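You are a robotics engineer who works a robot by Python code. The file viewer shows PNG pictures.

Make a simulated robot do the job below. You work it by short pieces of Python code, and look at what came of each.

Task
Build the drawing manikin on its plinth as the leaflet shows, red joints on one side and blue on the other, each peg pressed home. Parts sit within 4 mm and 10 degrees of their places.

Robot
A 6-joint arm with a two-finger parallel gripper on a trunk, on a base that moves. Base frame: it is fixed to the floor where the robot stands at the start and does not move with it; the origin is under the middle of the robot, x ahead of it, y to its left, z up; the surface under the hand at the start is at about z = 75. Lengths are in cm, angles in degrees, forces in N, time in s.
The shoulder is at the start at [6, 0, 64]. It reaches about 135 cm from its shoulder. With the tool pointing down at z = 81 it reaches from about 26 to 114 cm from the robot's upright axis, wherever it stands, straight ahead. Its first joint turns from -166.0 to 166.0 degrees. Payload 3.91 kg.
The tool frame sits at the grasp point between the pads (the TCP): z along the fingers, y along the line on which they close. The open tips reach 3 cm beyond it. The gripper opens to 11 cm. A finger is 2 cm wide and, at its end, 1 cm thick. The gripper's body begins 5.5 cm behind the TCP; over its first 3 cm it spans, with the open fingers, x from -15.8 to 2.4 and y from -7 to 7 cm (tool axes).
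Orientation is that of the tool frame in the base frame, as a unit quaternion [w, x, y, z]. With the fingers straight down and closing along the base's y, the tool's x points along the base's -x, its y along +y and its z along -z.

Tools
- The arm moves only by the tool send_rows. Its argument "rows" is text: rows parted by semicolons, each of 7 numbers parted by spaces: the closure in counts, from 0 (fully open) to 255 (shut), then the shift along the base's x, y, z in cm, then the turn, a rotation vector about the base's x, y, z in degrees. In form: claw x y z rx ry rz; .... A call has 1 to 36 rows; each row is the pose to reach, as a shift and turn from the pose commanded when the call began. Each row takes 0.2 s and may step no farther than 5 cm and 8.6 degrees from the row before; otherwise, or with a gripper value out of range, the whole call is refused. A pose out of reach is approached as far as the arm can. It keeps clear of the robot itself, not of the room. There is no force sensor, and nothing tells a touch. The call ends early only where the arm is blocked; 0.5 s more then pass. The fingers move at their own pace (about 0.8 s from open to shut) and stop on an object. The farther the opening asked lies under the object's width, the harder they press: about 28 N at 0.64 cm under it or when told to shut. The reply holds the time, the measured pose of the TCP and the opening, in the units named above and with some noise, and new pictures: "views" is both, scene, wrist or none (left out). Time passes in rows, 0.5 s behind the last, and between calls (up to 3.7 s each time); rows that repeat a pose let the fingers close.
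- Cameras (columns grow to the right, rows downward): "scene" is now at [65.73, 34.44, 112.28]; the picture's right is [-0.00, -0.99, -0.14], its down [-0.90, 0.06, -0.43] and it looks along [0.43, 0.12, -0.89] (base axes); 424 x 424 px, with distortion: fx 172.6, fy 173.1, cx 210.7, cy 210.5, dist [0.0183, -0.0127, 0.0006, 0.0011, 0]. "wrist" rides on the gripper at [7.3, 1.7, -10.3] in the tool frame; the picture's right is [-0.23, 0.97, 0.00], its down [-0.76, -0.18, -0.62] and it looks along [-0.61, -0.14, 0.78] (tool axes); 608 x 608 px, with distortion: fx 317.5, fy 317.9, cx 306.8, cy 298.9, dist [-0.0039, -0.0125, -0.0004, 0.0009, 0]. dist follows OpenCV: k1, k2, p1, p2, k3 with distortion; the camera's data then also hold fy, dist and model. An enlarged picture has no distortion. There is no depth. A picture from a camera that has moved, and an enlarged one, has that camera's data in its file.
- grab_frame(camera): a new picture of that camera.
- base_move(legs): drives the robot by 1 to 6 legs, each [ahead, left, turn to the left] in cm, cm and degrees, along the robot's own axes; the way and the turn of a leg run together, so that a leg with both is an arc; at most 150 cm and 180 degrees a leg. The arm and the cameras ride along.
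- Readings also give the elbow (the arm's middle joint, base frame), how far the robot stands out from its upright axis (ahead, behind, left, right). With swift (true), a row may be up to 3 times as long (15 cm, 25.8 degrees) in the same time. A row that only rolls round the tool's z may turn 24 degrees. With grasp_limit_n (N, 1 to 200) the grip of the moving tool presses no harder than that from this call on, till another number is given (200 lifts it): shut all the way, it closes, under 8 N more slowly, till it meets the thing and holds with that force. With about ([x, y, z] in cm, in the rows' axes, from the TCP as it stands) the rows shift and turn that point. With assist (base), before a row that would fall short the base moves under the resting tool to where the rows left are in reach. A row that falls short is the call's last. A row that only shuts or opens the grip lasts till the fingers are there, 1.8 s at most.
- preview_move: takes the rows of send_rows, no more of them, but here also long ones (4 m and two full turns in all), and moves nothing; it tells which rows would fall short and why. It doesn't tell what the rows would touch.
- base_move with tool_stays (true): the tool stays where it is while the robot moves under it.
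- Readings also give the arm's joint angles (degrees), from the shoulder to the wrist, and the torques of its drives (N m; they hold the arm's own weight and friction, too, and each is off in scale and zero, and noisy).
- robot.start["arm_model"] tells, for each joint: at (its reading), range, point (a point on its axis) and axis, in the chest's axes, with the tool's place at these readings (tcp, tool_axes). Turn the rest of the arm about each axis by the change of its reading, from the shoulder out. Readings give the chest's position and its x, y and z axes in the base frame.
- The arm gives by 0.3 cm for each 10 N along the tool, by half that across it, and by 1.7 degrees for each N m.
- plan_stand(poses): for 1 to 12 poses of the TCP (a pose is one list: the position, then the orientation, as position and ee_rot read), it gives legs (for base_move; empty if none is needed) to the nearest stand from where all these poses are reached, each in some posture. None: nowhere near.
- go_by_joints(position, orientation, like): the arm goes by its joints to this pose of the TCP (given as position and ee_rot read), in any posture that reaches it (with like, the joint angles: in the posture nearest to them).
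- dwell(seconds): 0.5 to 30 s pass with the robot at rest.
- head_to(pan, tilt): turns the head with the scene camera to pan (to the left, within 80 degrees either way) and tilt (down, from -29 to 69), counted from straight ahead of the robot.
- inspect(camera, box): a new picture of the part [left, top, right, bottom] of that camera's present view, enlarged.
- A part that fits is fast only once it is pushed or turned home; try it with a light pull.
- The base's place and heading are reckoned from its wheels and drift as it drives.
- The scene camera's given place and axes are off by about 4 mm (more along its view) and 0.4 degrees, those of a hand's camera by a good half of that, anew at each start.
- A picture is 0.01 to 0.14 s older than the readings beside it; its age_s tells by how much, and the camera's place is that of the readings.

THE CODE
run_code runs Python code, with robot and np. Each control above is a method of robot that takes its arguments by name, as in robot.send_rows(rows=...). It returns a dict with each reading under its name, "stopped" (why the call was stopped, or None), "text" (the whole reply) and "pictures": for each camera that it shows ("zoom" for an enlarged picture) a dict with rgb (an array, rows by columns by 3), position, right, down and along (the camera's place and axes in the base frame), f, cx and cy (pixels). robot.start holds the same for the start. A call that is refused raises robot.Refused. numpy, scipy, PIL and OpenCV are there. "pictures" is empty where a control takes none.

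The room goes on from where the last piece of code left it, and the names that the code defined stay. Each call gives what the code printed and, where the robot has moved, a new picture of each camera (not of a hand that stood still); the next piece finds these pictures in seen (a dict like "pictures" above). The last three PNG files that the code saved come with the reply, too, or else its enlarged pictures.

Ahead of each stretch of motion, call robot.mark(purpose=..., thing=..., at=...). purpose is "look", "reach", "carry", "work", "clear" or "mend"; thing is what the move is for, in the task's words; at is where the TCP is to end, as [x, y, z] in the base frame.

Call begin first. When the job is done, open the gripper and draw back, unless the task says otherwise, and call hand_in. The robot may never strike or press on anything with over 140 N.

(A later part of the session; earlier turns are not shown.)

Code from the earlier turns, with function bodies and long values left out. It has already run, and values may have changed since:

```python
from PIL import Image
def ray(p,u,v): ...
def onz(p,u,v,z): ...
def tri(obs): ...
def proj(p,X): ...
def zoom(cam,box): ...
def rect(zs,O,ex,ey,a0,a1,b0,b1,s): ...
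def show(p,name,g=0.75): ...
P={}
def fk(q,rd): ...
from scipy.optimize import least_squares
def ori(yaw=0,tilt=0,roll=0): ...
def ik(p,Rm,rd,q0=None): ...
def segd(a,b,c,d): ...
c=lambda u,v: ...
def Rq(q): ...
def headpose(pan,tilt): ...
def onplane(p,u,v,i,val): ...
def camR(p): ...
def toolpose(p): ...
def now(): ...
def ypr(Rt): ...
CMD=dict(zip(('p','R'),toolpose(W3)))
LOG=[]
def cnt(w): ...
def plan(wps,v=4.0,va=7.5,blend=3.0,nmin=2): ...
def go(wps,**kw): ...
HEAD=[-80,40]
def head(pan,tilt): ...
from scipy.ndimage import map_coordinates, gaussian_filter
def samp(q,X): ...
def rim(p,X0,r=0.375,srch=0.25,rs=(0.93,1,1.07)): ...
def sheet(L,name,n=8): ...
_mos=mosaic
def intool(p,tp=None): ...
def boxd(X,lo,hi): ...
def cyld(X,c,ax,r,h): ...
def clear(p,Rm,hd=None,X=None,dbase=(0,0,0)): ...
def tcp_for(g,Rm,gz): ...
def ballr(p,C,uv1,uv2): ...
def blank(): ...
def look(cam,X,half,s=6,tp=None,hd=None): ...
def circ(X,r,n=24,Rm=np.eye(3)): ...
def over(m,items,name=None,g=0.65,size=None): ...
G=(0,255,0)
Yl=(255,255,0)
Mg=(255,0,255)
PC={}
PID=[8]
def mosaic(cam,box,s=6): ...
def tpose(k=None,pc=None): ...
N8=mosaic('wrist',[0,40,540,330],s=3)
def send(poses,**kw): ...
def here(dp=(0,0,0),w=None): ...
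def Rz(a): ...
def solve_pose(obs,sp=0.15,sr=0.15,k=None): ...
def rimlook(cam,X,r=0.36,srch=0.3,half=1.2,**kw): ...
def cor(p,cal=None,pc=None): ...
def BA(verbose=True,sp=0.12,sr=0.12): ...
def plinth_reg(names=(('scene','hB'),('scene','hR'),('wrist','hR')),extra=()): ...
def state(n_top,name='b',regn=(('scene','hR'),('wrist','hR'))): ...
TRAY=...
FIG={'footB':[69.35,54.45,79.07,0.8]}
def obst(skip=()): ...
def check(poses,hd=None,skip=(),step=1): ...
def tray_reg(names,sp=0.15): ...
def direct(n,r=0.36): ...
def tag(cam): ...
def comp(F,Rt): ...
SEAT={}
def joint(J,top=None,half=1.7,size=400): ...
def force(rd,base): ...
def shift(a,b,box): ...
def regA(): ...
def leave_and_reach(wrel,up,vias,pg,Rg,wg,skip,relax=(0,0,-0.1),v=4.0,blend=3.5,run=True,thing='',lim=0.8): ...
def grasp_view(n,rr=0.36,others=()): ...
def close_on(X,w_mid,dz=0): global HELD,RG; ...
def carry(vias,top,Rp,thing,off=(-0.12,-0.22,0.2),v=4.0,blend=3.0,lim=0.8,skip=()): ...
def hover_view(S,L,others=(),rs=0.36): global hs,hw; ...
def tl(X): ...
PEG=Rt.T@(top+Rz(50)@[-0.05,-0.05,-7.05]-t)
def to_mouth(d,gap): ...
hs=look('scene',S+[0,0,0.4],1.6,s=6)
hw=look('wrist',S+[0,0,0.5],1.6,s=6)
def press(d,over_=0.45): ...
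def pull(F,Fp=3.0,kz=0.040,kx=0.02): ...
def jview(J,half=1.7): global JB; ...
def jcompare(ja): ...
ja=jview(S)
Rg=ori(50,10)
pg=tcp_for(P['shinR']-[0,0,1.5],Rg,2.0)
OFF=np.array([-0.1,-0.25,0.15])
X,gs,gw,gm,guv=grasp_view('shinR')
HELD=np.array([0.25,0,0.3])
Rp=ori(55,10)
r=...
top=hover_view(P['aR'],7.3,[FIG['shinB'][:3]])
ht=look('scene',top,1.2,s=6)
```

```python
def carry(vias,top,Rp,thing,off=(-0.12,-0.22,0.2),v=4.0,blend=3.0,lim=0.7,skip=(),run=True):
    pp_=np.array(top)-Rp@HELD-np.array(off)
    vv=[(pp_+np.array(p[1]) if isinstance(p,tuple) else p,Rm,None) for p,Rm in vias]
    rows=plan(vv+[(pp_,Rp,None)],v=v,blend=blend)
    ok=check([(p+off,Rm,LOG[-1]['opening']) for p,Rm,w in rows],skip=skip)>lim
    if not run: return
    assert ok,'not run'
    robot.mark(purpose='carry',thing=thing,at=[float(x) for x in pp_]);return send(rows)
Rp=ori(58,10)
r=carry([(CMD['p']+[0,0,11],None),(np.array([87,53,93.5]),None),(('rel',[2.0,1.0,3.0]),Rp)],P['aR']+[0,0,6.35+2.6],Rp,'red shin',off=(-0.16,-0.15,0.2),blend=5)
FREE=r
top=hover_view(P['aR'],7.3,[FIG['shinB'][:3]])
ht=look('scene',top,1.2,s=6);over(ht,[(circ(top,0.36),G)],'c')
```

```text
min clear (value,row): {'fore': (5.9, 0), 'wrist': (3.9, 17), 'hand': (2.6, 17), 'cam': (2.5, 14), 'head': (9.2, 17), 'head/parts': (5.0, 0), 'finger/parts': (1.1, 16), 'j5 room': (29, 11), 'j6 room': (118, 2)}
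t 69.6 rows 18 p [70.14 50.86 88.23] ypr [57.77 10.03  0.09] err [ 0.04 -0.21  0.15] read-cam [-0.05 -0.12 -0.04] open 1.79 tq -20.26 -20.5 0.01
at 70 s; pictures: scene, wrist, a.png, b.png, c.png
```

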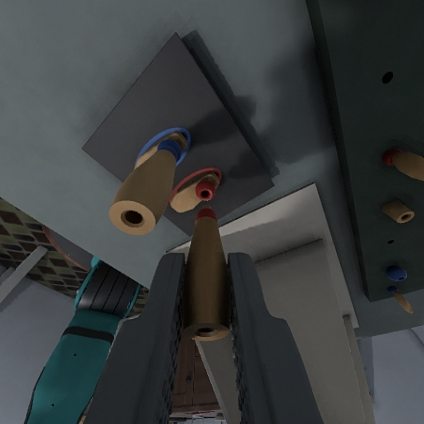

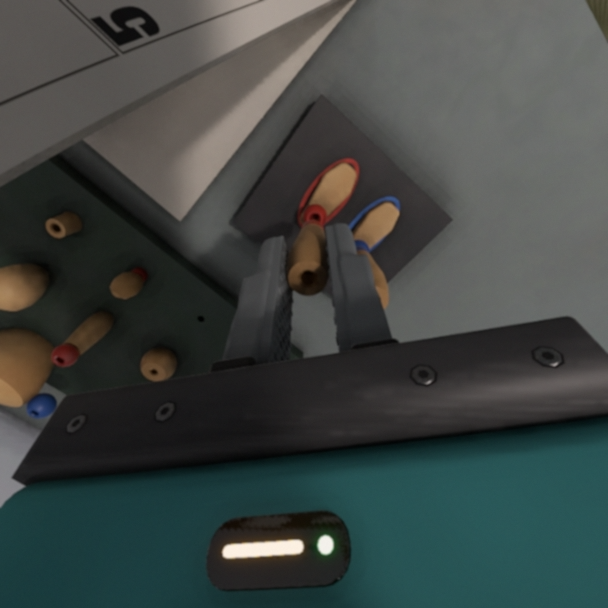

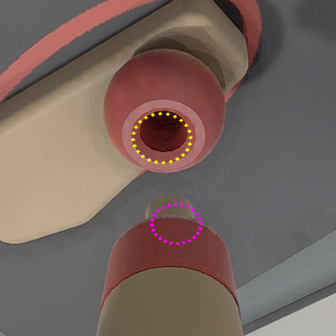

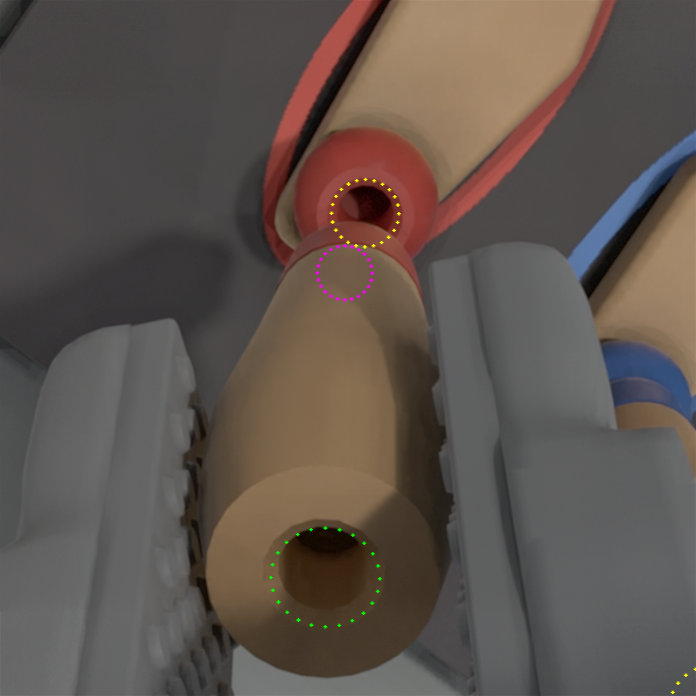

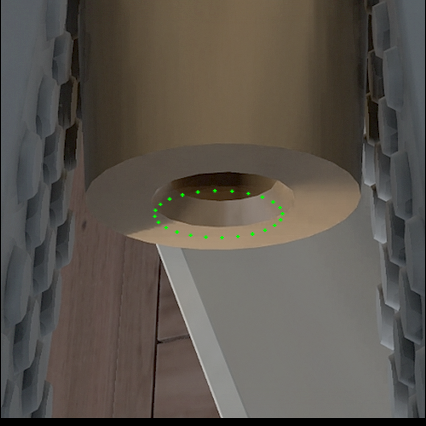

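```python
def measure(Sh,Sw,Th,Tw,Pg,L,H):
    """L: top to the centre of the peg's round end, H: top to seat"""
    global HELD,PEG,SOCK
    t,Rt=tpose();SOCK,e=tri([(cor(hs),*Sh),(cor(hw),*Sw)]);top,e2=tri([(cor(ht),*Th),(cor(hw),*Tw)])
    pg_=onz(cor(hs),*Pg,top[2]-L);Y=Rz(ypr(Rt)[0]);lean=Y.T@(pg_-top)
    peg=top+Y@[lean[0]*0.6,lean[1],lean[2]];HELD=Rt.T@(top-t);PEG=Rt.T@(peg-t)
    d=SOCK-peg;d[2]=SOCK[2]+H-top[2]
    print('socket',SOCK,e,'top',top,e2,'held',HELD,'lean',lean,'d',d);return d
def mouth_view(d,gap):
    t,Rt=tpose();pg_=t+Rt@PEG;S=pg_+[0,0,-(gap-0.75)]
    global hs,hw
    hs=look('scene',S+[0,0,0.4],1.6,s=6);hw=look('wrist',S+[0,0,0.5],1.6,s=6);it=[(circ(S,0.38),Yl),(circ(pg_,0.27),Mg)]
    Image.fromarray(np.hstack([over(hs,it,g=.55,size=400),over(hw,it,size=400)])).save('a.png');return S
d=measure((164,136.5),(366,208),(223,199),(324,573),(171.5,220.5),7.05,6.35)
r=to_mouth(d,1.25);FREE=r;S=mouth_view(d,1.25)
```

```text
socket [69.77 50.63 78.99] [0.03, 0.03] top [70.   50.59 87.91] [0.01, 0.01] held [ 0.24 -0.02  0.37] lean [-0.03  0.07 -7.05] d [-0.16  0.02 -2.56]
t 70.5 rows 3 p [69.92 50.85 86.89] ypr [57.75 10.12  0.09] err [-0.01 -0.23  0.12] read-cam [-0.04 -0.01  0.1 ] open 1.79 tq -19.94 -20.26 -0.03
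at 71 s; pictures: scene, wrist, a.png
```

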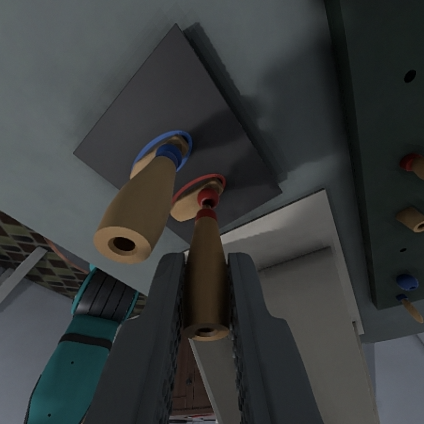

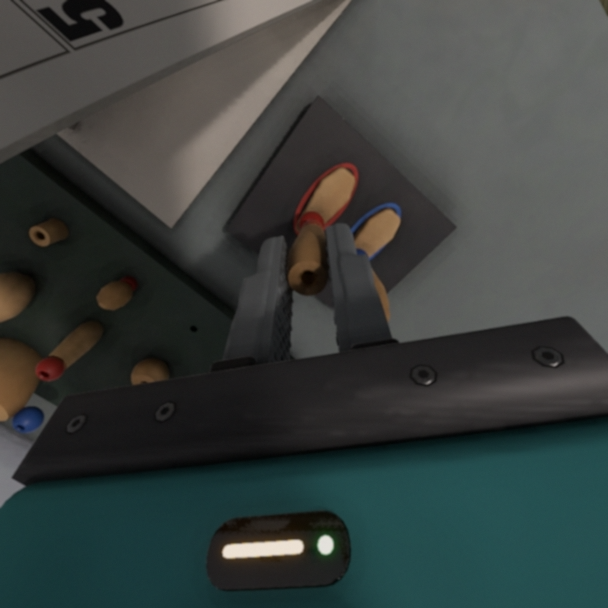

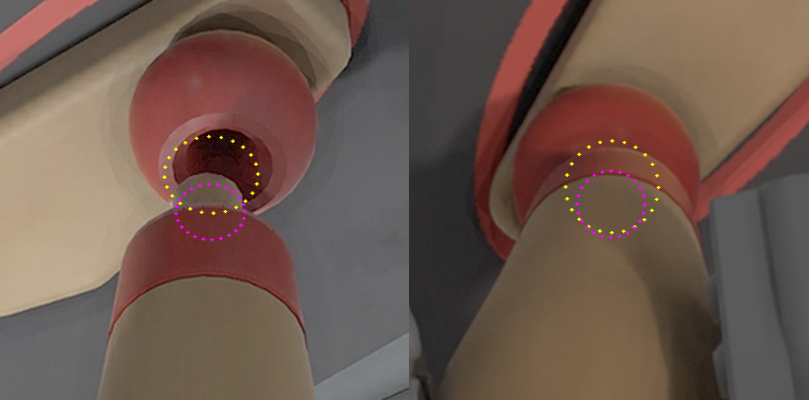

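```python
def mouth_fix(a,b,dz,H):
    """pixels in the side-by-side picture; dz: socket above the point read"""
    k1=hs['rgb'].shape[0]/400;k2=hw['rgb'].shape[0]/400;w1=int(round(hs['rgb'].shape[1]/k1))
    X,e=tri([(cor(hs),a[0]*k1,a[1]*k1),(cor(hw),(b[0]-w1)*k2,b[1]*k2)]);X=X+[0,0,dz];t,Rt=tpose()
    d=X-(t+Rt@PEG);d[2]=X[2]+H-(t+Rt@HELD)[2];print('socket',X,e,'d',d);return d,X
d,S=mouth_fix((223,122),(606,179),0.51,6.35)
def press(d,over_=0.45):
    d=np.array(d,float);SEAT['c']=CMD['p']+d;h=-d[2];rows=[]
    zs=list(np.linspace(h,0,int(np.ceil(h/0.42))+1)[1:])
    if np.hypot(d[0],d[1])>0.07: zs=[h-0.12]+zs
    for z in zs: rows.append((SEAT['c']+[0,0,z],CMD['R'],0))
    k=comp([0,0,1],CMD['R']);k=k/k[2]
    for s in (0.55,1): rows.append((SEAT['c']-k*s*over_,CMD['R'],0))
    r=send(rows);r['F']=force(r,FREE);print('press force',r['F']);return r
def pull(F,Fp=3.0,kz=0.037):
    k=comp([0,0,1],CMD['R']);k=k/k[2];d=k*(F[2]+Fp)*kz
    r=send([here(d*0.6),here(d)]);r['F']=force(r,FREE);print('pull force',r['F']);return r
def press_pull(d,S,thing,over_=0.42):
    global r,ja
    robot.mark(purpose='work',thing=thing,at=[float(x) for x in tpose()[0]+d])
    z0=r['p'][2];r=press(d,over_);ja=jview(S);print('went down',round(z0-r['p'][2],2),'of',round(-d[2],2))
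    if 8<r['F'][2]<22 and z0-r['p'][2]>-d[2]-0.35: r=pull(r['F']);jcompare(ja)
    else: show(ja,'a',.55);print('NO PULL')
press_pull(d,S,'red shin')
```

```text
socket [69.84 50.63 78.88] [0.01, 0.01] d [ 0.13  0.04 -1.33]
t 72.1 rows 7 p [70.01 50.94 85.84] ypr [57.68 10.11 -0.06] err [-0.03 -0.14  0.82] read-cam [-0.06 -0.08 -0.09] open 1.79 tq -13.96 -13.33 -0.79
press force [-0.3 -1.1 14. ]
went down 1.05 of 1.33
t 72.7 rows 2 p [69.99 50.96 85.84] ypr [57.65 10.08 -0.14] err [-0.09 -0.17  0.18] read-cam [-0.07 -0.09 -0.09] open 1.78 tq -20.32 -20.04 -0.2
pull force [ 0.3 -1.6  0.3]
at 73 s; pictures: scene, wrist, a.png
```

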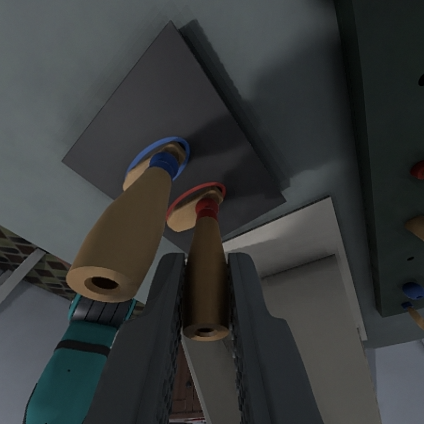

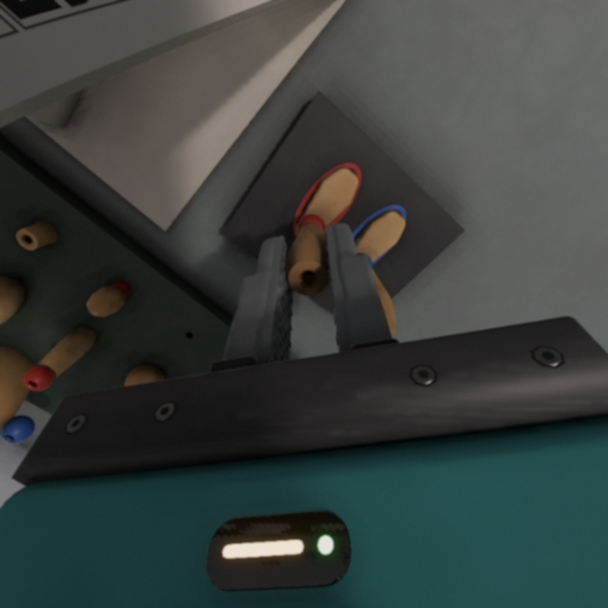

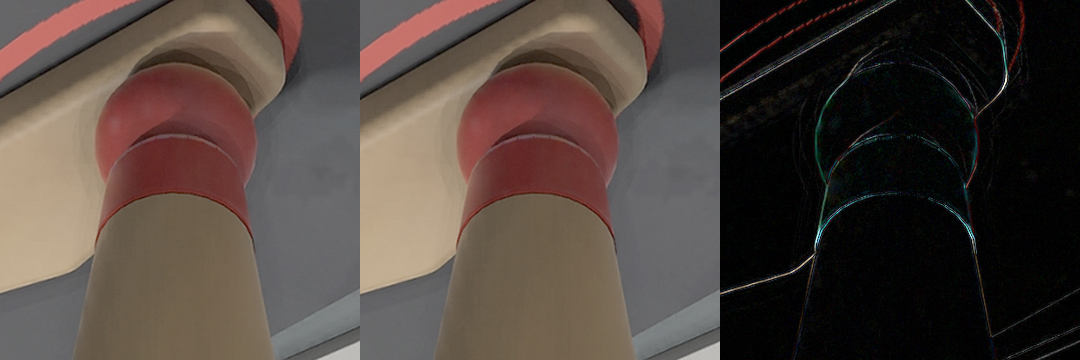

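```python
def pull(F,Fp=3.0,kz=0.041):
    k=comp([0,0,1],CMD['R']);k=k/k[2];d=k*(F[2]+Fp)*kz
    r=send([here(d*0.6),here(d)] if d[2]>0.3 else [here(d)]);r['F']=force(r,FREE);print('pull force',r['F']);return r
r=pull(r['F']);jcompare(ja)
```

```text
t 73.0 rows 1 p [69.89 50.78 85.79] ypr [57.63 10.02 -0.16] err [-0.19 -0.36  0.01] read-cam [ 0.03  0.09 -0.04] open 1.78 tq -22.26 -20.92 0.26
pull force [ 1.9 -1.4 -2.8]
at 73 s; pictures: scene, wrist, a.png
```

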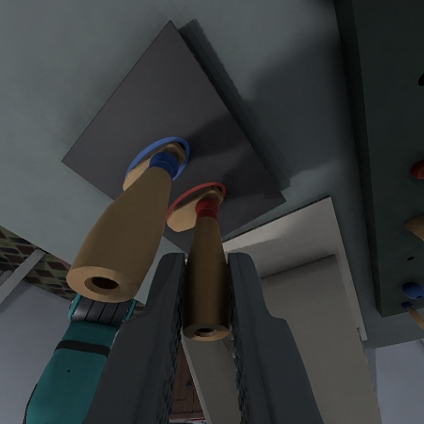

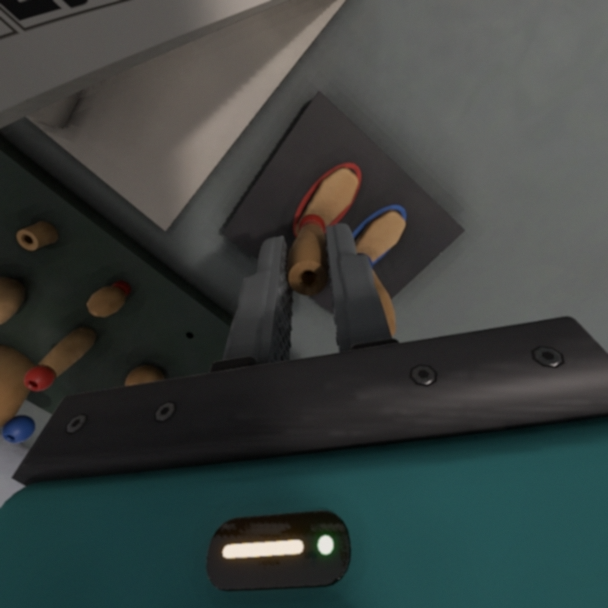

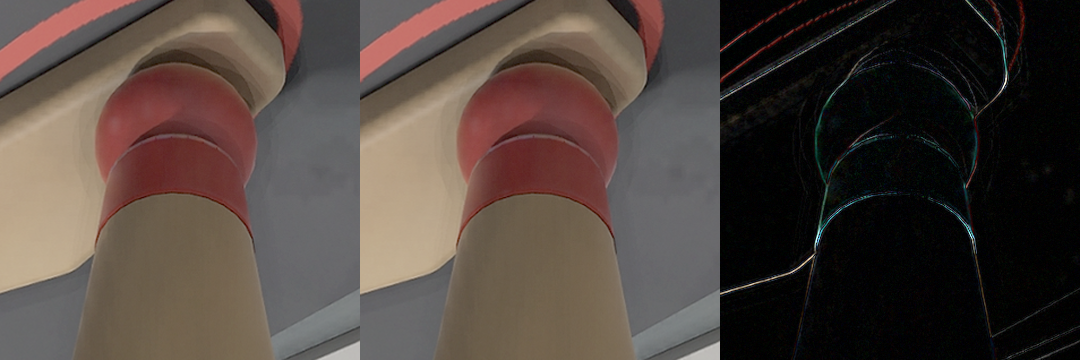

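```python
FIG['shinR']=[69.8,50.66,85.45,1.05]
Rg=ori(60,10);CK=P['kneeR']-[0,0,0.74];pg=tcp_for(CK,Rg,2.68);OFF=np.array([-0.1,-0.2,0.15])
r=leave_and_reach(2.8,(0.4,0.5,5.0),[([pg[0],pg[1],88.0],Rg,3.4)],pg-OFF,Rg,3.4,('footR','shinR','footB','kneeR'),thing='red knee',blend=4,lim=0.4)
X,gs,gw,gm,guv=grasp_view('kneeR')
```

```text
min clear (value,row): {'fore': (7.2, 8), 'wrist': (3.7, 0), 'hand': (3.2, 0), 'cam': (2.9, 3), 'head': (9.9, 0), 'head/parts': (4.0, 8), 'finger/parts': (0.5, 0), 'j5 room': (35, 3), 'j6 room': (139, 6)}
t 75.7 rows 11 p [83.66 56.9  79.8 ] ypr [60.17  9.99  0.1 ] err [-0.07 -0.1   0.24] read-cam [-0.01 -0.12 -0.03] open 3.27 tq -36.8 -19.74 -0.09
seen-expected [0.05 0.01 0.  ] top in tool [ 0.17 -0.07  2.05]
at 76 s; pictures: scene, wrist, a.png
```

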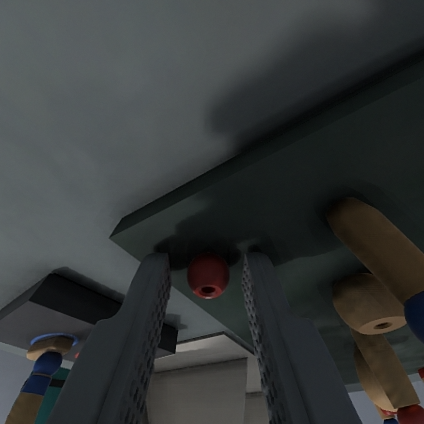

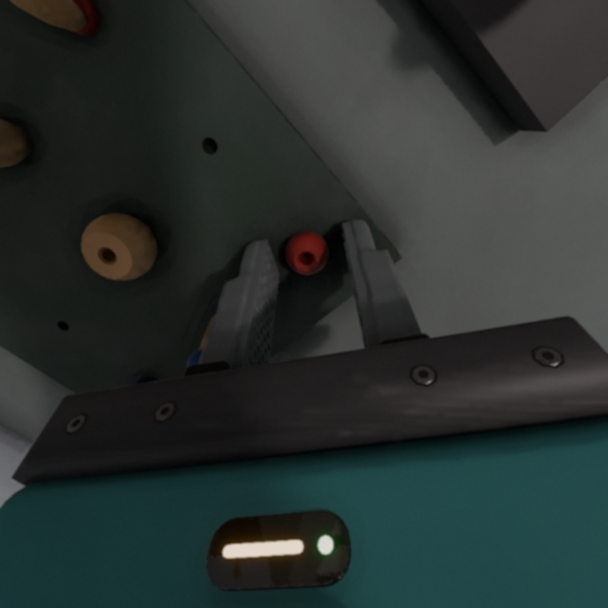

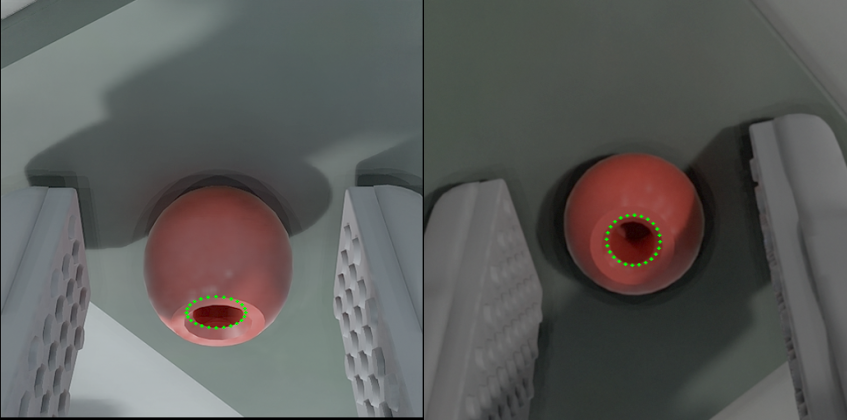

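```python
def grasp_fix(a,b):
    k1=gs['rgb'].shape[0]/420;k2=gw['rgb'].shape[0]/420;w1=int(round(gs['rgb'].shape[1]/k1))
    X,e=tri([(cor(gs),a[0]*k1,a[1]*k1),(cor(gw),(b[0]-w1)*k2,b[1]*k2)]);t,Rt=tpose();print('top in tool',Rt.T@(X-t),e);return X
X=grasp_fix((218,321),(632,240))
t,Rt=tpose();dz=float(np.clip(1.82-(Rt.T@(X-t))[2],-0.2,0));print(dz)
r=close_on(X,2.6,dz);TRAY.pop('kneeR')
Rp=ori(60,10);SR=np.array([69.82,50.66,85.45]);SB=np.array([69.37,54.46,85.45])
r=carry([(CMD['p']+[0,0,7],None),(('rel',[3.0,0.5,1.5]),Rp)],SR+[0,0,1.5+2.8],Rp,'red knee',off=(-0.08,-0.2,0.18),blend=4)
FREE=r
top=hover_view(SR,2.5,[SB])
ht=look('scene',top,1.2,s=6);over(ht,[(circ(top,0.36),G)],'c')
```

```text
top in tool [ 0.22 -0.08  1.97] [0.01, 0.01]
-0.14872888190556877
t 76.4 rows 2 p [83.66 56.78 79.67] ypr [60.24 10.13  0.14] err [-0.14 -0.18  0.26] read-cam [-0.07 -0.05  0.05] open 1.79 tq -35.76 -19.99 -0.09
min clear (value,row): {'fore': (7.7, 0), 'wrist': (6.6, 7), 'hand': (2.5, 7), 'cam': (2.4, 4), 'head': (8.9, 7), 'head/parts': (5.2, 0), 'finger/parts': (2.2, 0), 'j5 room': (32, 5), 'j6 room': (139, 6)}
t 78.4 rows 8 p [70.2  51.08 91.4 ] ypr [60.19 10.02  0.13] err [ 0.02 -0.27  0.08] read-cam [-0.08  0.12 -0.  ] open 1.78 tq -19.48 -21.26 0.09
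at 78 s; pictures: scene, wrist, a.png, b.png, c.png
```

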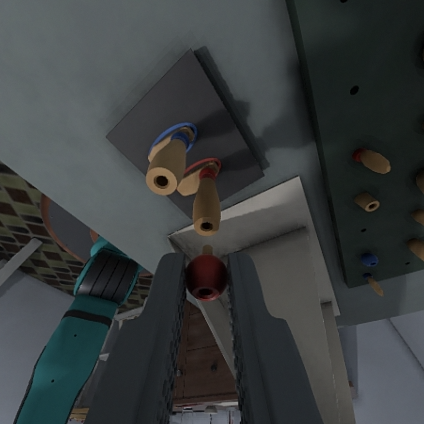

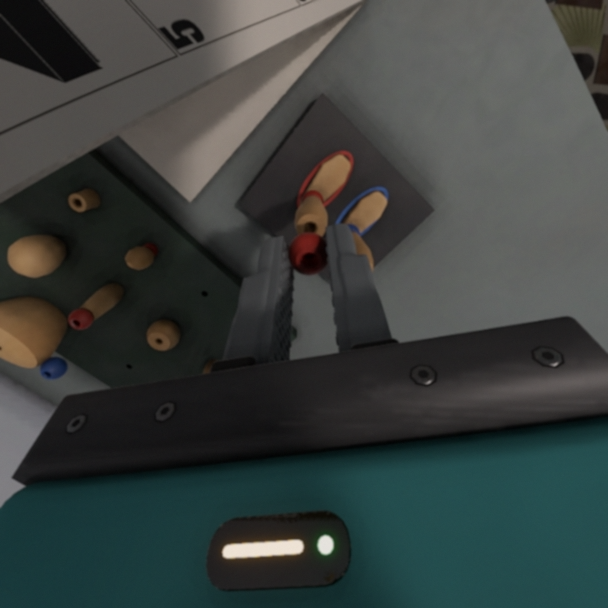

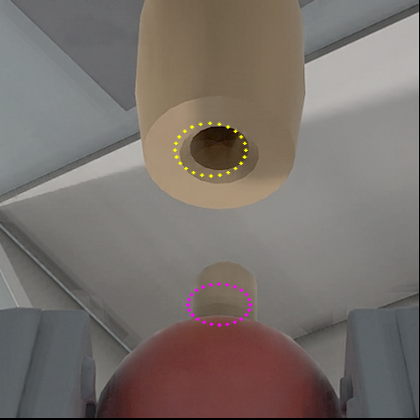

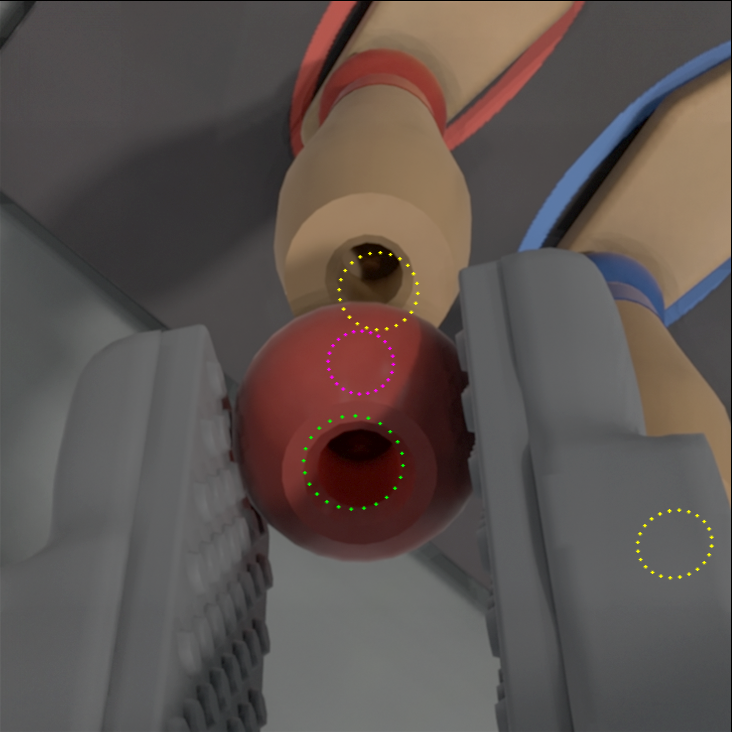

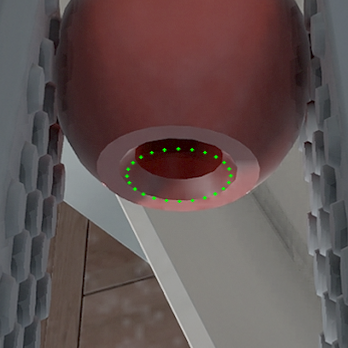

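```python
d=measure((219,154),(370,276),(178,169),(359,473),(226,294),2.28,1.5)
print('ball',Rz(-60)@(tri([(cor(hw),357,431.5),(cor(hs),222,440)])[0]-(tpose()[0]+tpose()[1]@HELD)))
r=to_mouth(d,1.3);FREE=r;S=mouth_view(d,1.3)
```

```text
socket [69.81 50.51 85.37] [0.02, 0.02] top [69.95 50.68 89.65] [0.01, 0.01] held [0.16 0.01 1.81] lean [-0.01 -0.08 -2.28] d [-0.19 -0.12 -2.78]
ball [ 0.   -0.04 -0.87]
t 79.5 rows 3 p [69.95 51.04 90.1 ] ypr [60.18 10.04  0.01] err [-0.03 -0.19  0.27] read-cam [-0.04 -0.01  0.07] open 1.78 tq -19.96 -20.58 -0.05
at 80 s; pictures: scene, wrist, a.png
```

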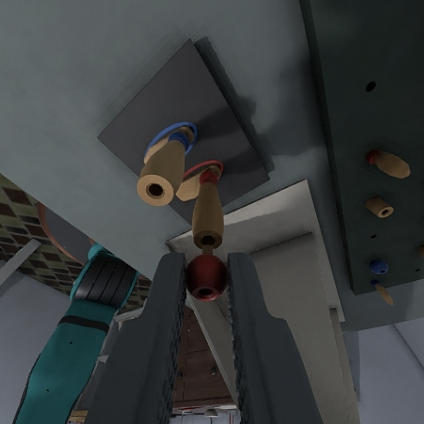

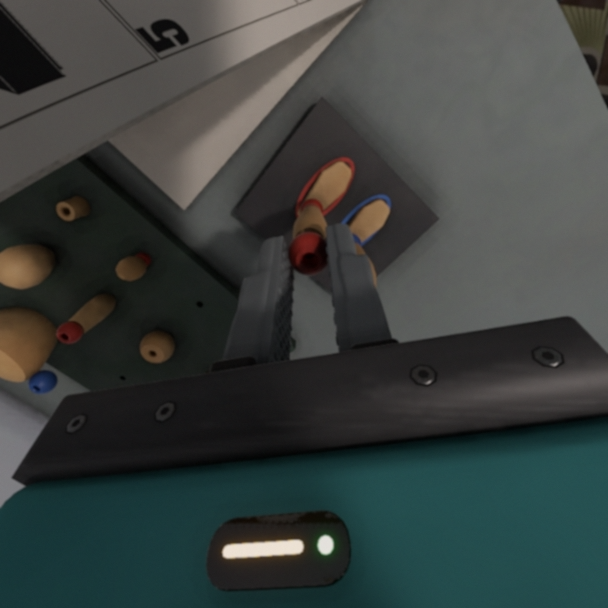

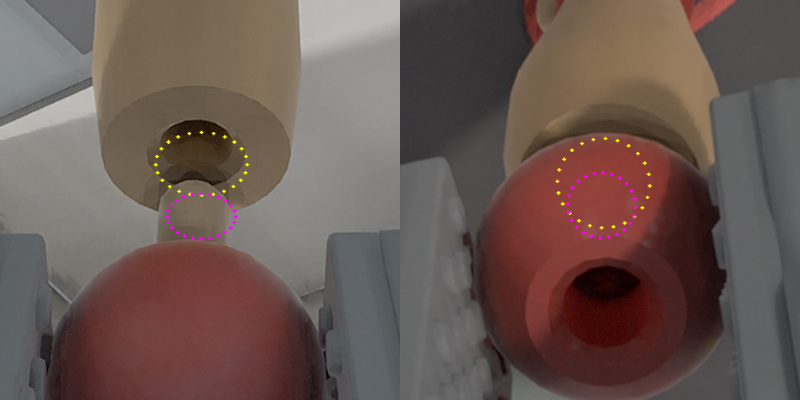

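```python
def mosaic(cam,box,s=6):
    m=_mos(cam,box,s);m['cam']=cam;m['pid']=PID[0]
    if cam=='scene': m['hp']=headpose(*HEAD)
    return m
hs['hp']=headpose(*HEAD);t,Rt=tpose();k1=hs['rgb'].shape[0]/400
PEG0=PEG.copy();pg_=t+Rt@PEG;o,rr=ray(cor(hs),194*k1,214*k1);pn=o+rr*((pg_-o)@rr);PEG=Rt.T@(pn-t);print(PEG-PEG0)
d,S=mouth_fix((197,152),(609,190),0,1.5)
press_pull(d,S,'red knee')
```

```text
[ 0.01  0.03 -0.01]
socket [69.79 50.67 85.5 ] [0.01, 0.01] d [ 0.05  0.07 -1.35]
t 81.1 rows 7 p [70.06 51.   88.78] ypr [60.21 10.16 -0.02] err [ 0.04 -0.26  0.72] read-cam [-0.07 -0.05  0.07] open 1.78 tq -13.88 -13.13 -0.24
press force [ 1.8 -0.5 13.6]
went down 1.32 of 1.35
t 81.7 rows 2 p [70.07 51.   88.79] ypr [60.21 10.12 -0.03] err [ 0.02 -0.32  0.04] read-cam [-0.07 -0.06  0.06] open 1.78 tq -21.43 -20.76 0.35
pull force [ 2.2 -1.  -1.8]
at 82 s; pictures: scene, wrist, a.png
```

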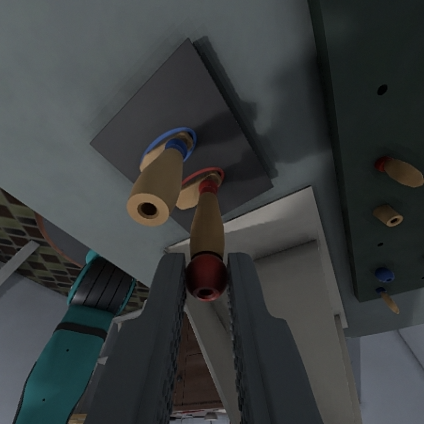

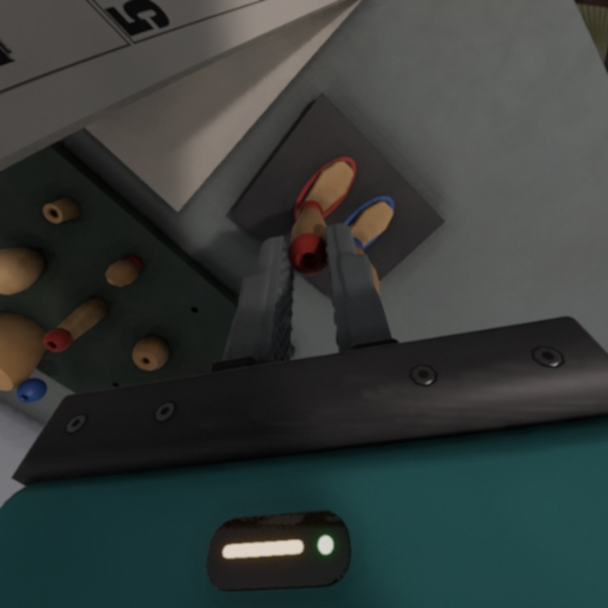

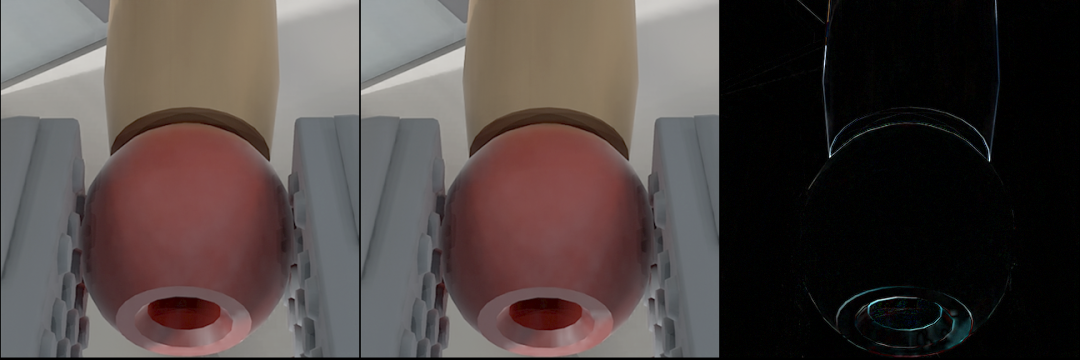

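```python
def pull(F,Fp=3.5,kz=0.042):
    k=comp([0,0,1],CMD['R']);k=k/k[2];d=k*(F[2]+Fp)*kz
    r=send([here(d*0.6),here(d)] if d[2]>0.3 else [here(d)]);r['F']=force(r,FREE);print('pull force',r['F']);return r
r=pull(r['F'],4.0);jcompare(ja)
```

```text
t 82.0 rows 1 p [70.06 51.   88.79] ypr [60.23 10.1  -0.1 ] err [ 0.01 -0.32 -0.05] read-cam [-0.07 -0.06  0.06] open 1.78 tq -23.22 -22.0 0.64
pull force [ 3.1 -0.7 -4.9]
at 82 s; pictures: scene, wrist, a.png
```

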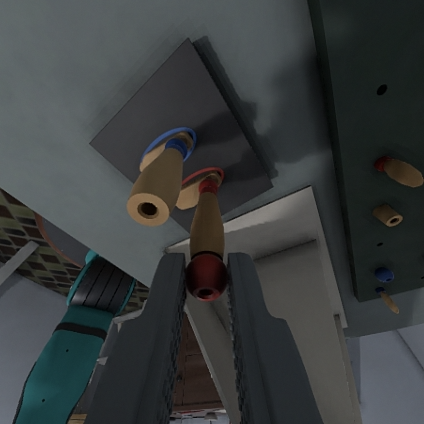

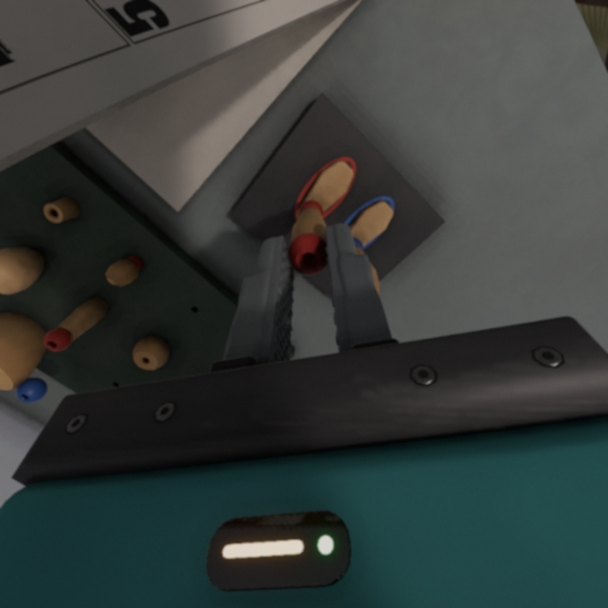

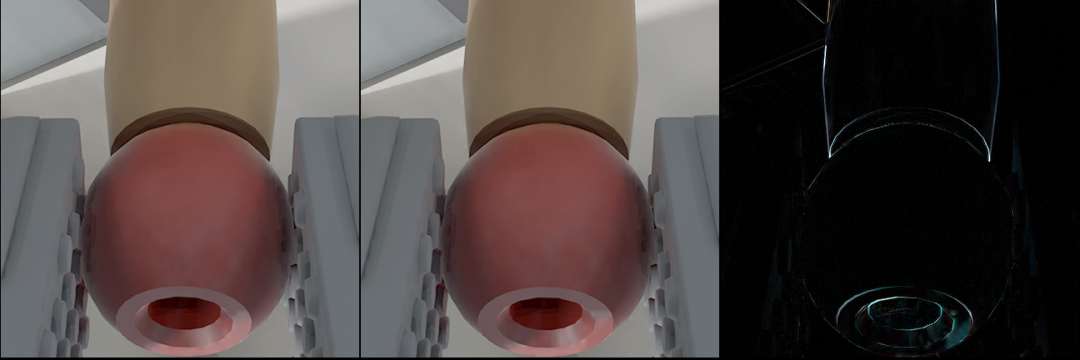

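```python
FIG['kneeR']=[69.81,50.66,86.97,1.0]
def head(pan,tilt):
    if np.abs(np.array(HEAD)-[pan,tilt]).max()>0.01:
        r=robot.head_to(pan=pan,tilt=tilt);a=r['head pan, tilt'];print('head',a)
        HEAD[:]=[pan,tilt] if np.abs(np.array(a)-[pan,tilt]).max()<0.5 else a;return r
head(80,28)
Rg=ori(3,18);CK=P['kneeB']-[0,0,0.74];pg=tcp_for(CK,Rg,2.78);OFF=np.array([-0.08,-0.3,0.25])
assert HEAD[0]>79
r=leave_and_reach(2.8,(0.6,0.5,3.5),[([86,52,91],ori(25,15),None),([pg[0]+0.8,pg[1],87.5],Rg,3.4)],pg-OFF,Rg,3.4,('footR','shinR','footB','kneeR','kneeB'),thing='blue knee',blend=5,lim=0.7)
L=tray_reg(['kneeB','neck']);t,Rt=tpose()
X=direct('kneeB');print('top in tool',Rt.T@(X-t))
gw=look('wrist',P['kneeB']-[0,0,1],3.0,s=4);over(gw,[(circ(X,0.36),G)],'a')
```

```text
head [80.0, 27.9]
min clear (value,row): {'fore': (1.5, 16), 'wrist': (6.0, 0), 'hand': (3.1, 0), 'cam': (2.9, 3), 'head': (14.0, 0), 'head/parts': (3.0, 16), 'finger/parts': (1.8, 16), 'j5 room': (26, 8), 'j6 room': (140, 0)}
t 88.5 rows 19 p [84.38 26.32 79.64] ypr [ 3.38 17.97  0.2 ] err [-0.17 -0.26  0.2 ] read-cam [-0.02  0.09 -0.04] open 3.36 tq -35.77 -19.96 0.16
pose corr [-0.12 -0.03  0.44 -0.02  0.01  1.24] res [0.02 0.02]
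true [84.26 26.29 80.09] true-cmd [-0.29 -0.29  0.64]
top in tool [-0.01  0.02  2.41]
at 88 s; pictures: scene, wrist, a.png
```

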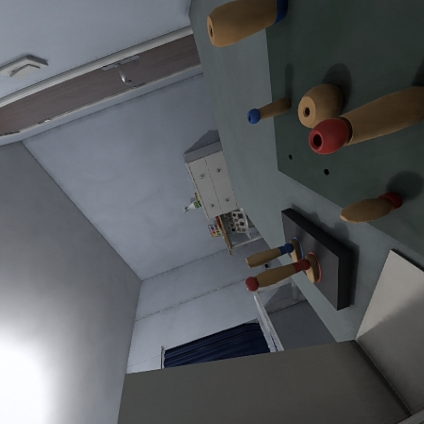

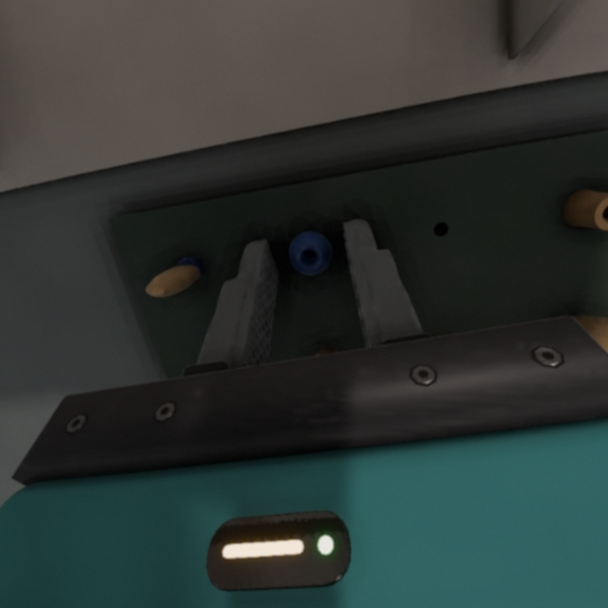

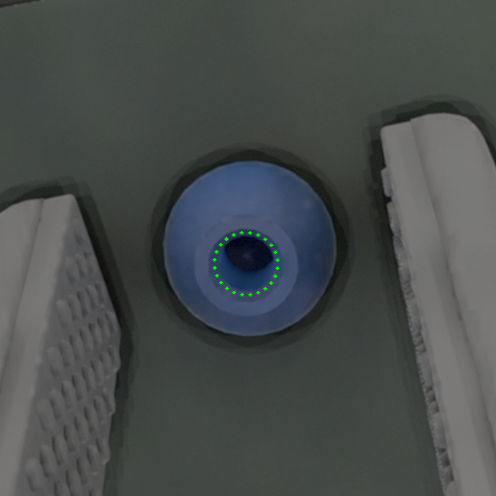

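```python
PC.pop(PID[0],None)
def ball(m,C0,r0=0.97,srch=0.25,arc=None):
    """fit the outline of a ball; returns centre ray pixel, angular radius"""
    q=cor(m);o=q['position'];C0=np.array(C0,float);d=np.linalg.norm(C0-o);n=(C0-o)/d;e1=np.cross(n,q['down']);e1/=np.linalg.norm(e1);e2=np.cross(n,e1)
    th=np.linspace(0,2*np.pi,90,endpoint=False);rs=np.arange(r0-srch,r0+srch,0.005)
    if arc is not None: th=th[arc(th)]
    U=np.cos(th)[:,None]*e1+np.sin(th)[:,None]*e2;im=samp(q,C0+U[:,None]*rs[None,:,None]);im=np.sqrt(im+4)
    ch=im/im.sum(-1,keepdims=True)*30
    g=np.linalg.norm(np.gradient(gaussian_filter(np.concatenate([im,ch],-1),(0,2.5,0)),axis=1),axis=-1);g[:,:5]=0;g[:,-5:]=0;re=rs[g.argmax(1)]
    xy=np.c_[re*np.cos(th),re*np.sin(th)];s=least_squares(lambda v:np.linalg.norm(xy-v[:2],axis=1)-v[2],[0,0,r0],loss='cauchy',f_scale=0.01)
    C=C0+s.x[0]*e1+s.x[1]*e2;return proj(q,C)[0],np.arctan(s.x[2]/d),(np.abs(s.fun)<0.02).mean()
t,Rt=tpose();gw=look('wrist',P['kneeB']-[0,0,.7],2.0,s=6)
uv,a,f_=ball(gw,t+Rt@[0,0,2.7]);o,rr=ray(cor(gw),*uv);print(f_,[Rt.T@(o+rr*R_/np.sin(a)-t) for R_ in (0.96,0.97,0.98)])
q=cor(hw);tk,Rk=tpose(hw['pid']);Cc=tk+Rk@HELD-[0,0,0.75];uv2,a2,f2=ball(hw,Cc,arc=lambda th:np.abs(np.sin(th))>0.5);print('red knee radius',np.sin(a2)*np.linalg.norm(Cc-q['position']),f2)
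uv3,a3,f3=ball(N8,P['kneeR']-[0,0,.74]);print('radius in tray',np.sin(a3)*np.linalg.norm(P['kneeR']-[0,0,.74]-cor(N8)['position']),f3)
Wc=tag('wrist');print('hole',onz(cor(Wc),441,229,76.25),'knee',onz(cor(gw),*uv,77.05));blank()
```

```text
1.0 [array([0.23, 0.12, 2.3 ]), array([0.16, 0.1 , 2.43]), array([0.09, 0.09, 2.56])]
red knee radius 0.9692034027166155 0.6
radius in tray 0.9862528960494877 0.9777777777777777
hole [83.48 32.44 76.25] knee [83.54 26.35 77.05]
at 88 s; pictures: x.png
```

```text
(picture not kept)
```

```python
X=o+rr*0.983/np.sin(a)+[0,0,0.74]
r=close_on(X,2.6,0);TRAY.pop('kneeB');print(HELD)
Rp=ori(45,18)
r=carry([(CMD['p']+[0.5,0,8],None),(np.array([85,53,92.]),ori(25,18)),(('rel',[3.0,0.8,1.2]),Rp)],SB+[0,0,1.5+3.6],Rp,'blue knee',off=(-0.05,-0.2,0.15),blend=5)
FREE=r;head(0,27)
top=hover_view(SB,2.55,[SR+[0,0,1.5]])
ht=look('scene',top,1.2,s=6);over(ht,[(circ(top,0.36),G)],'c')
```

```text
t 90.0 rows 2 p [84.38 26.57 79.65] ypr [ 3.25 18.11  0.24] err [-0.15 -0.1   0.21] read-cam [ 0.05 -0.15 -0.12] open 1.8 tq -34.73 -19.94 0.16
[ 0.29 -0.    1.89]
min clear (value,row): {'fore': (2.7, 0), 'wrist': (10.3, 14), 'hand': (6.0, 14), 'cam': (3.0, 4), 'head': (14.6, 0), 'head/parts': (4.8, 0), 'finger/parts': (2.5, 0), 'j5 room': (22, 11), 'j6 room': (157, 13)}
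t 94.1 rows 15 p [69.86 55.1  92.19] ypr [44.82 17.97 -0.01] err [-0.17 -0.17  0.08] read-cam [-0.01 -0.06  0.08] open 1.8 tq -24.27 -20.5 0.09
head [0.0, 27.0]
at 96 s; pictures: scene, wrist, a.png, b.png, c.png
```

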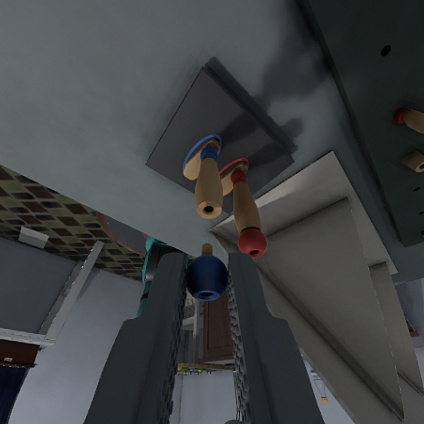

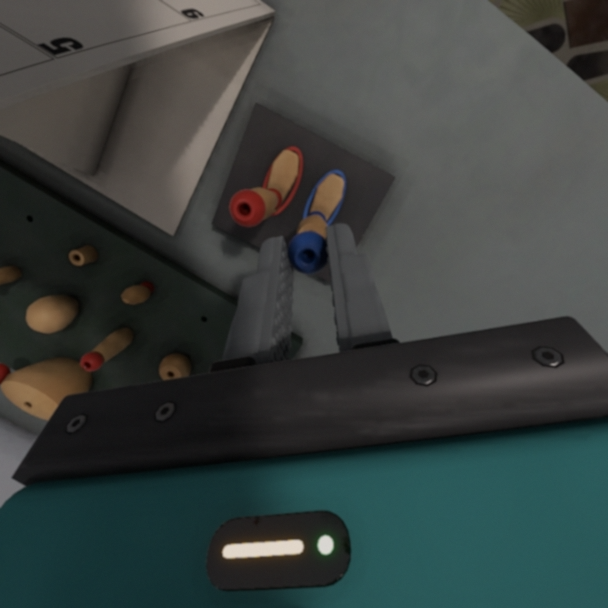

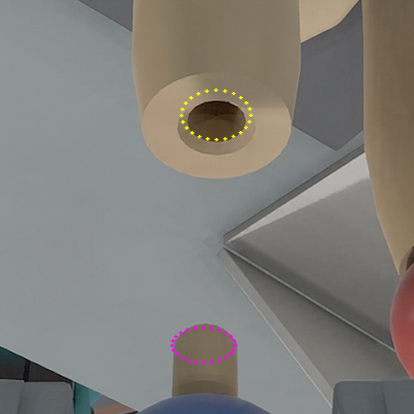

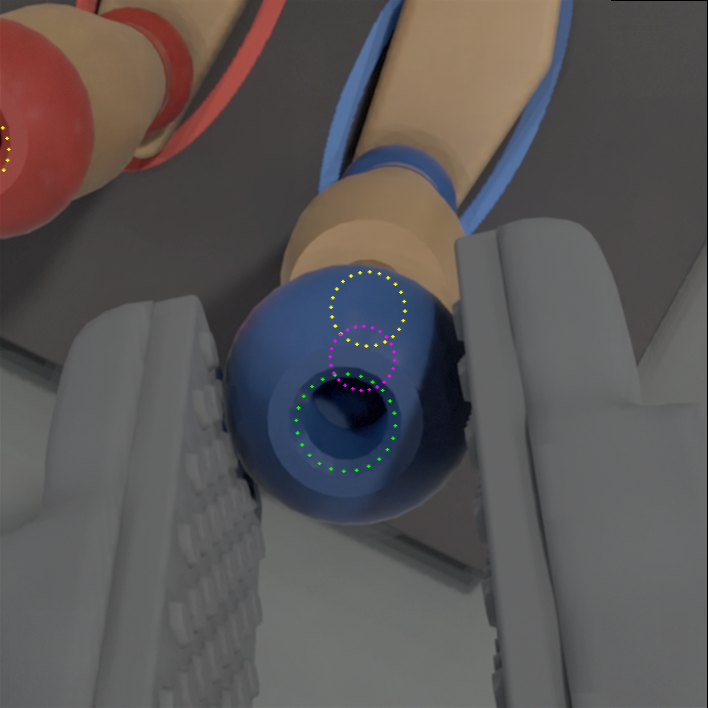

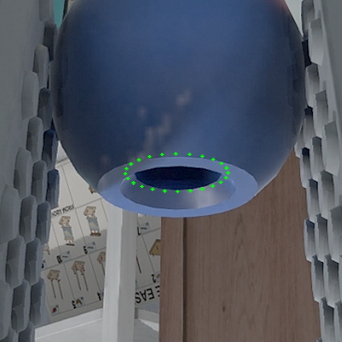

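```python
d=measure((216.5,127),(370,300),(177,187),(346,420),(205,357),2.28,1.5)
def stereo_ball(C0,r0=0.98,**kw):
    a=look('scene',C0,r0+0.6);b=look('wrist',C0,r0+0.6);u1,a1,f1=ball(a,C0,r0,0.3,**kw);u2,a2,f2=ball(b,C0,r0,0.3,**kw)
    X,e=tri([(cor(a),*u1),(cor(b),*u2)]);print('ball',X,e,round(f1,2),round(f2,2));return X
K0=stereo_ball(np.array([69.81,50.66,86.25]));LM=SOCK-K0;print(LM)
r=to_mouth(d,1.3);FREE=r
K1=stereo_ball(K0);S=K1+LM;t,Rt=tpose();d=S-(t+Rt@PEG);d[2]=S[2]+1.5-(t+Rt@HELD)[2];print('d',d)
def mouth_view2(S):
    global hs,hw
    t,Rt=tpose();hs=look('scene',S+[0,0,0.4],1.6,s=6);hw=look('wrist',S+[0,0,0.5],1.6,s=6);it=[(circ(S,0.38),Yl),(circ(t+Rt@PEG,0.27),Mg)]
    Image.fromarray(np.hstack([over(hs,it,g=.55,size=400),over(hw,it,size=400)])).save('a.png')
mouth_view2(S)
```

```text
socket [69.29 54.41 85.53] [0.03, 0.03] top [69.22 54.47 90.56] [0.01, 0.01] held [0.35 0.01 1.83] lean [-0.03 -0.02 -2.28] d [ 0.07 -0.03 -3.53]
ball [69.75 50.61 86.15] [0.02, 0.02] 0.37 0.91
[-0.45  3.8  -0.62]
t 97.0 rows 3 p [70.08 55.04 89.91] ypr [44.73 17.97 -0.12] err [-0.02 -0.2   0.04] read-cam [-0.12  0.05  0.04] open 1.8 tq -25.13 -20.65 0.12
ball [69.88 50.6  86.22] [0.02, 0.02] 0.19 0.83
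d [-0.03  0.02 -1.19]
at 97 s; pictures: scene, wrist, a.png
```

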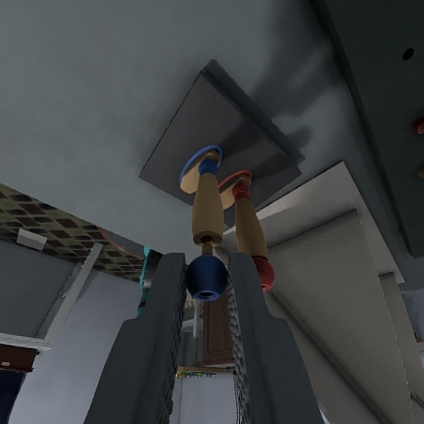

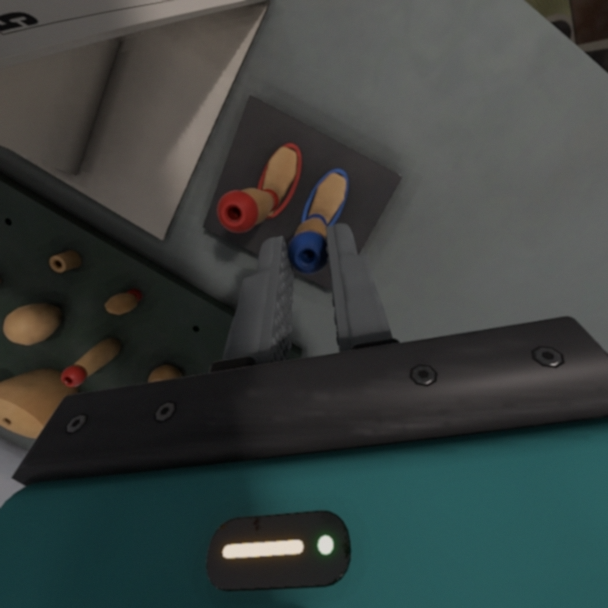

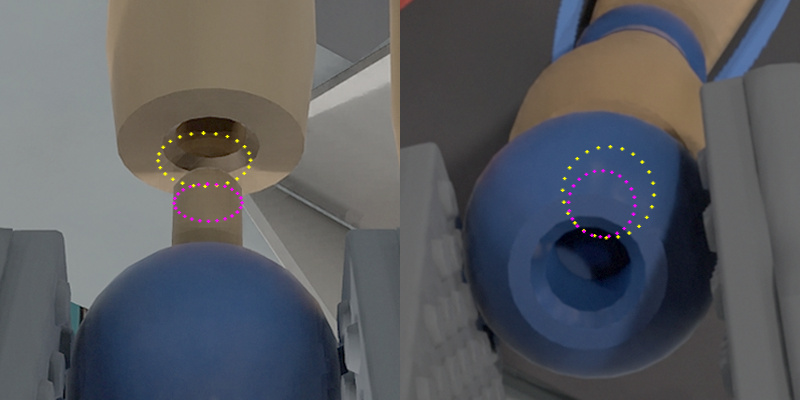

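```python
k1=hs['rgb'].shape[0]/400;qw=cor(hw);o1,r1=ray(cor(hs),211*k1,143*k1);r2=(K1-qw['position']);r2/=np.linalg.norm(r2)
def cross2(o1,r1,o2,r2):
    s=np.linalg.lstsq(np.c_[r1,-r2],o2-o1,rcond=None)[0];a,b=o1+s[0]*r1,o2+s[1]*r2;return (a+b)/2,np.linalg.norm(a-b)
S,e=cross2(o1,r1,qw['position']+LM,r2);d=S-(t+Rt@PEG);d[2]=S[2]+1.5-(t+Rt@HELD)[2];print(d,e)
press_pull(d,S,'blue knee')
```

```text
[ 0.02 -0.01 -1.35] 0.01000102233802923
t 98.4 rows 6 p [70.02 55.04 88.82] ypr [44.74 17.81 -0.21] err [-0.05 -0.14  0.71] read-cam [-0.09 -0.09 -0.06] open 1.8 tq -19.22 -14.77 -0.11
press force [ 1.8  1.5 11.3]
went down 1.1 of 1.35
t 99.2 rows 2 p [70.15 55.01 88.68] ypr [44.9  17.87 -0.03] err [ 0.01 -0.24 -0.05] read-cam [-0.17 -0.1   0.09] open 1.78 tq -27.53 -22.54 0.28
pull force [-1.   0.9 -4.1]
at 99 s; pictures: scene, wrist, a.png
```

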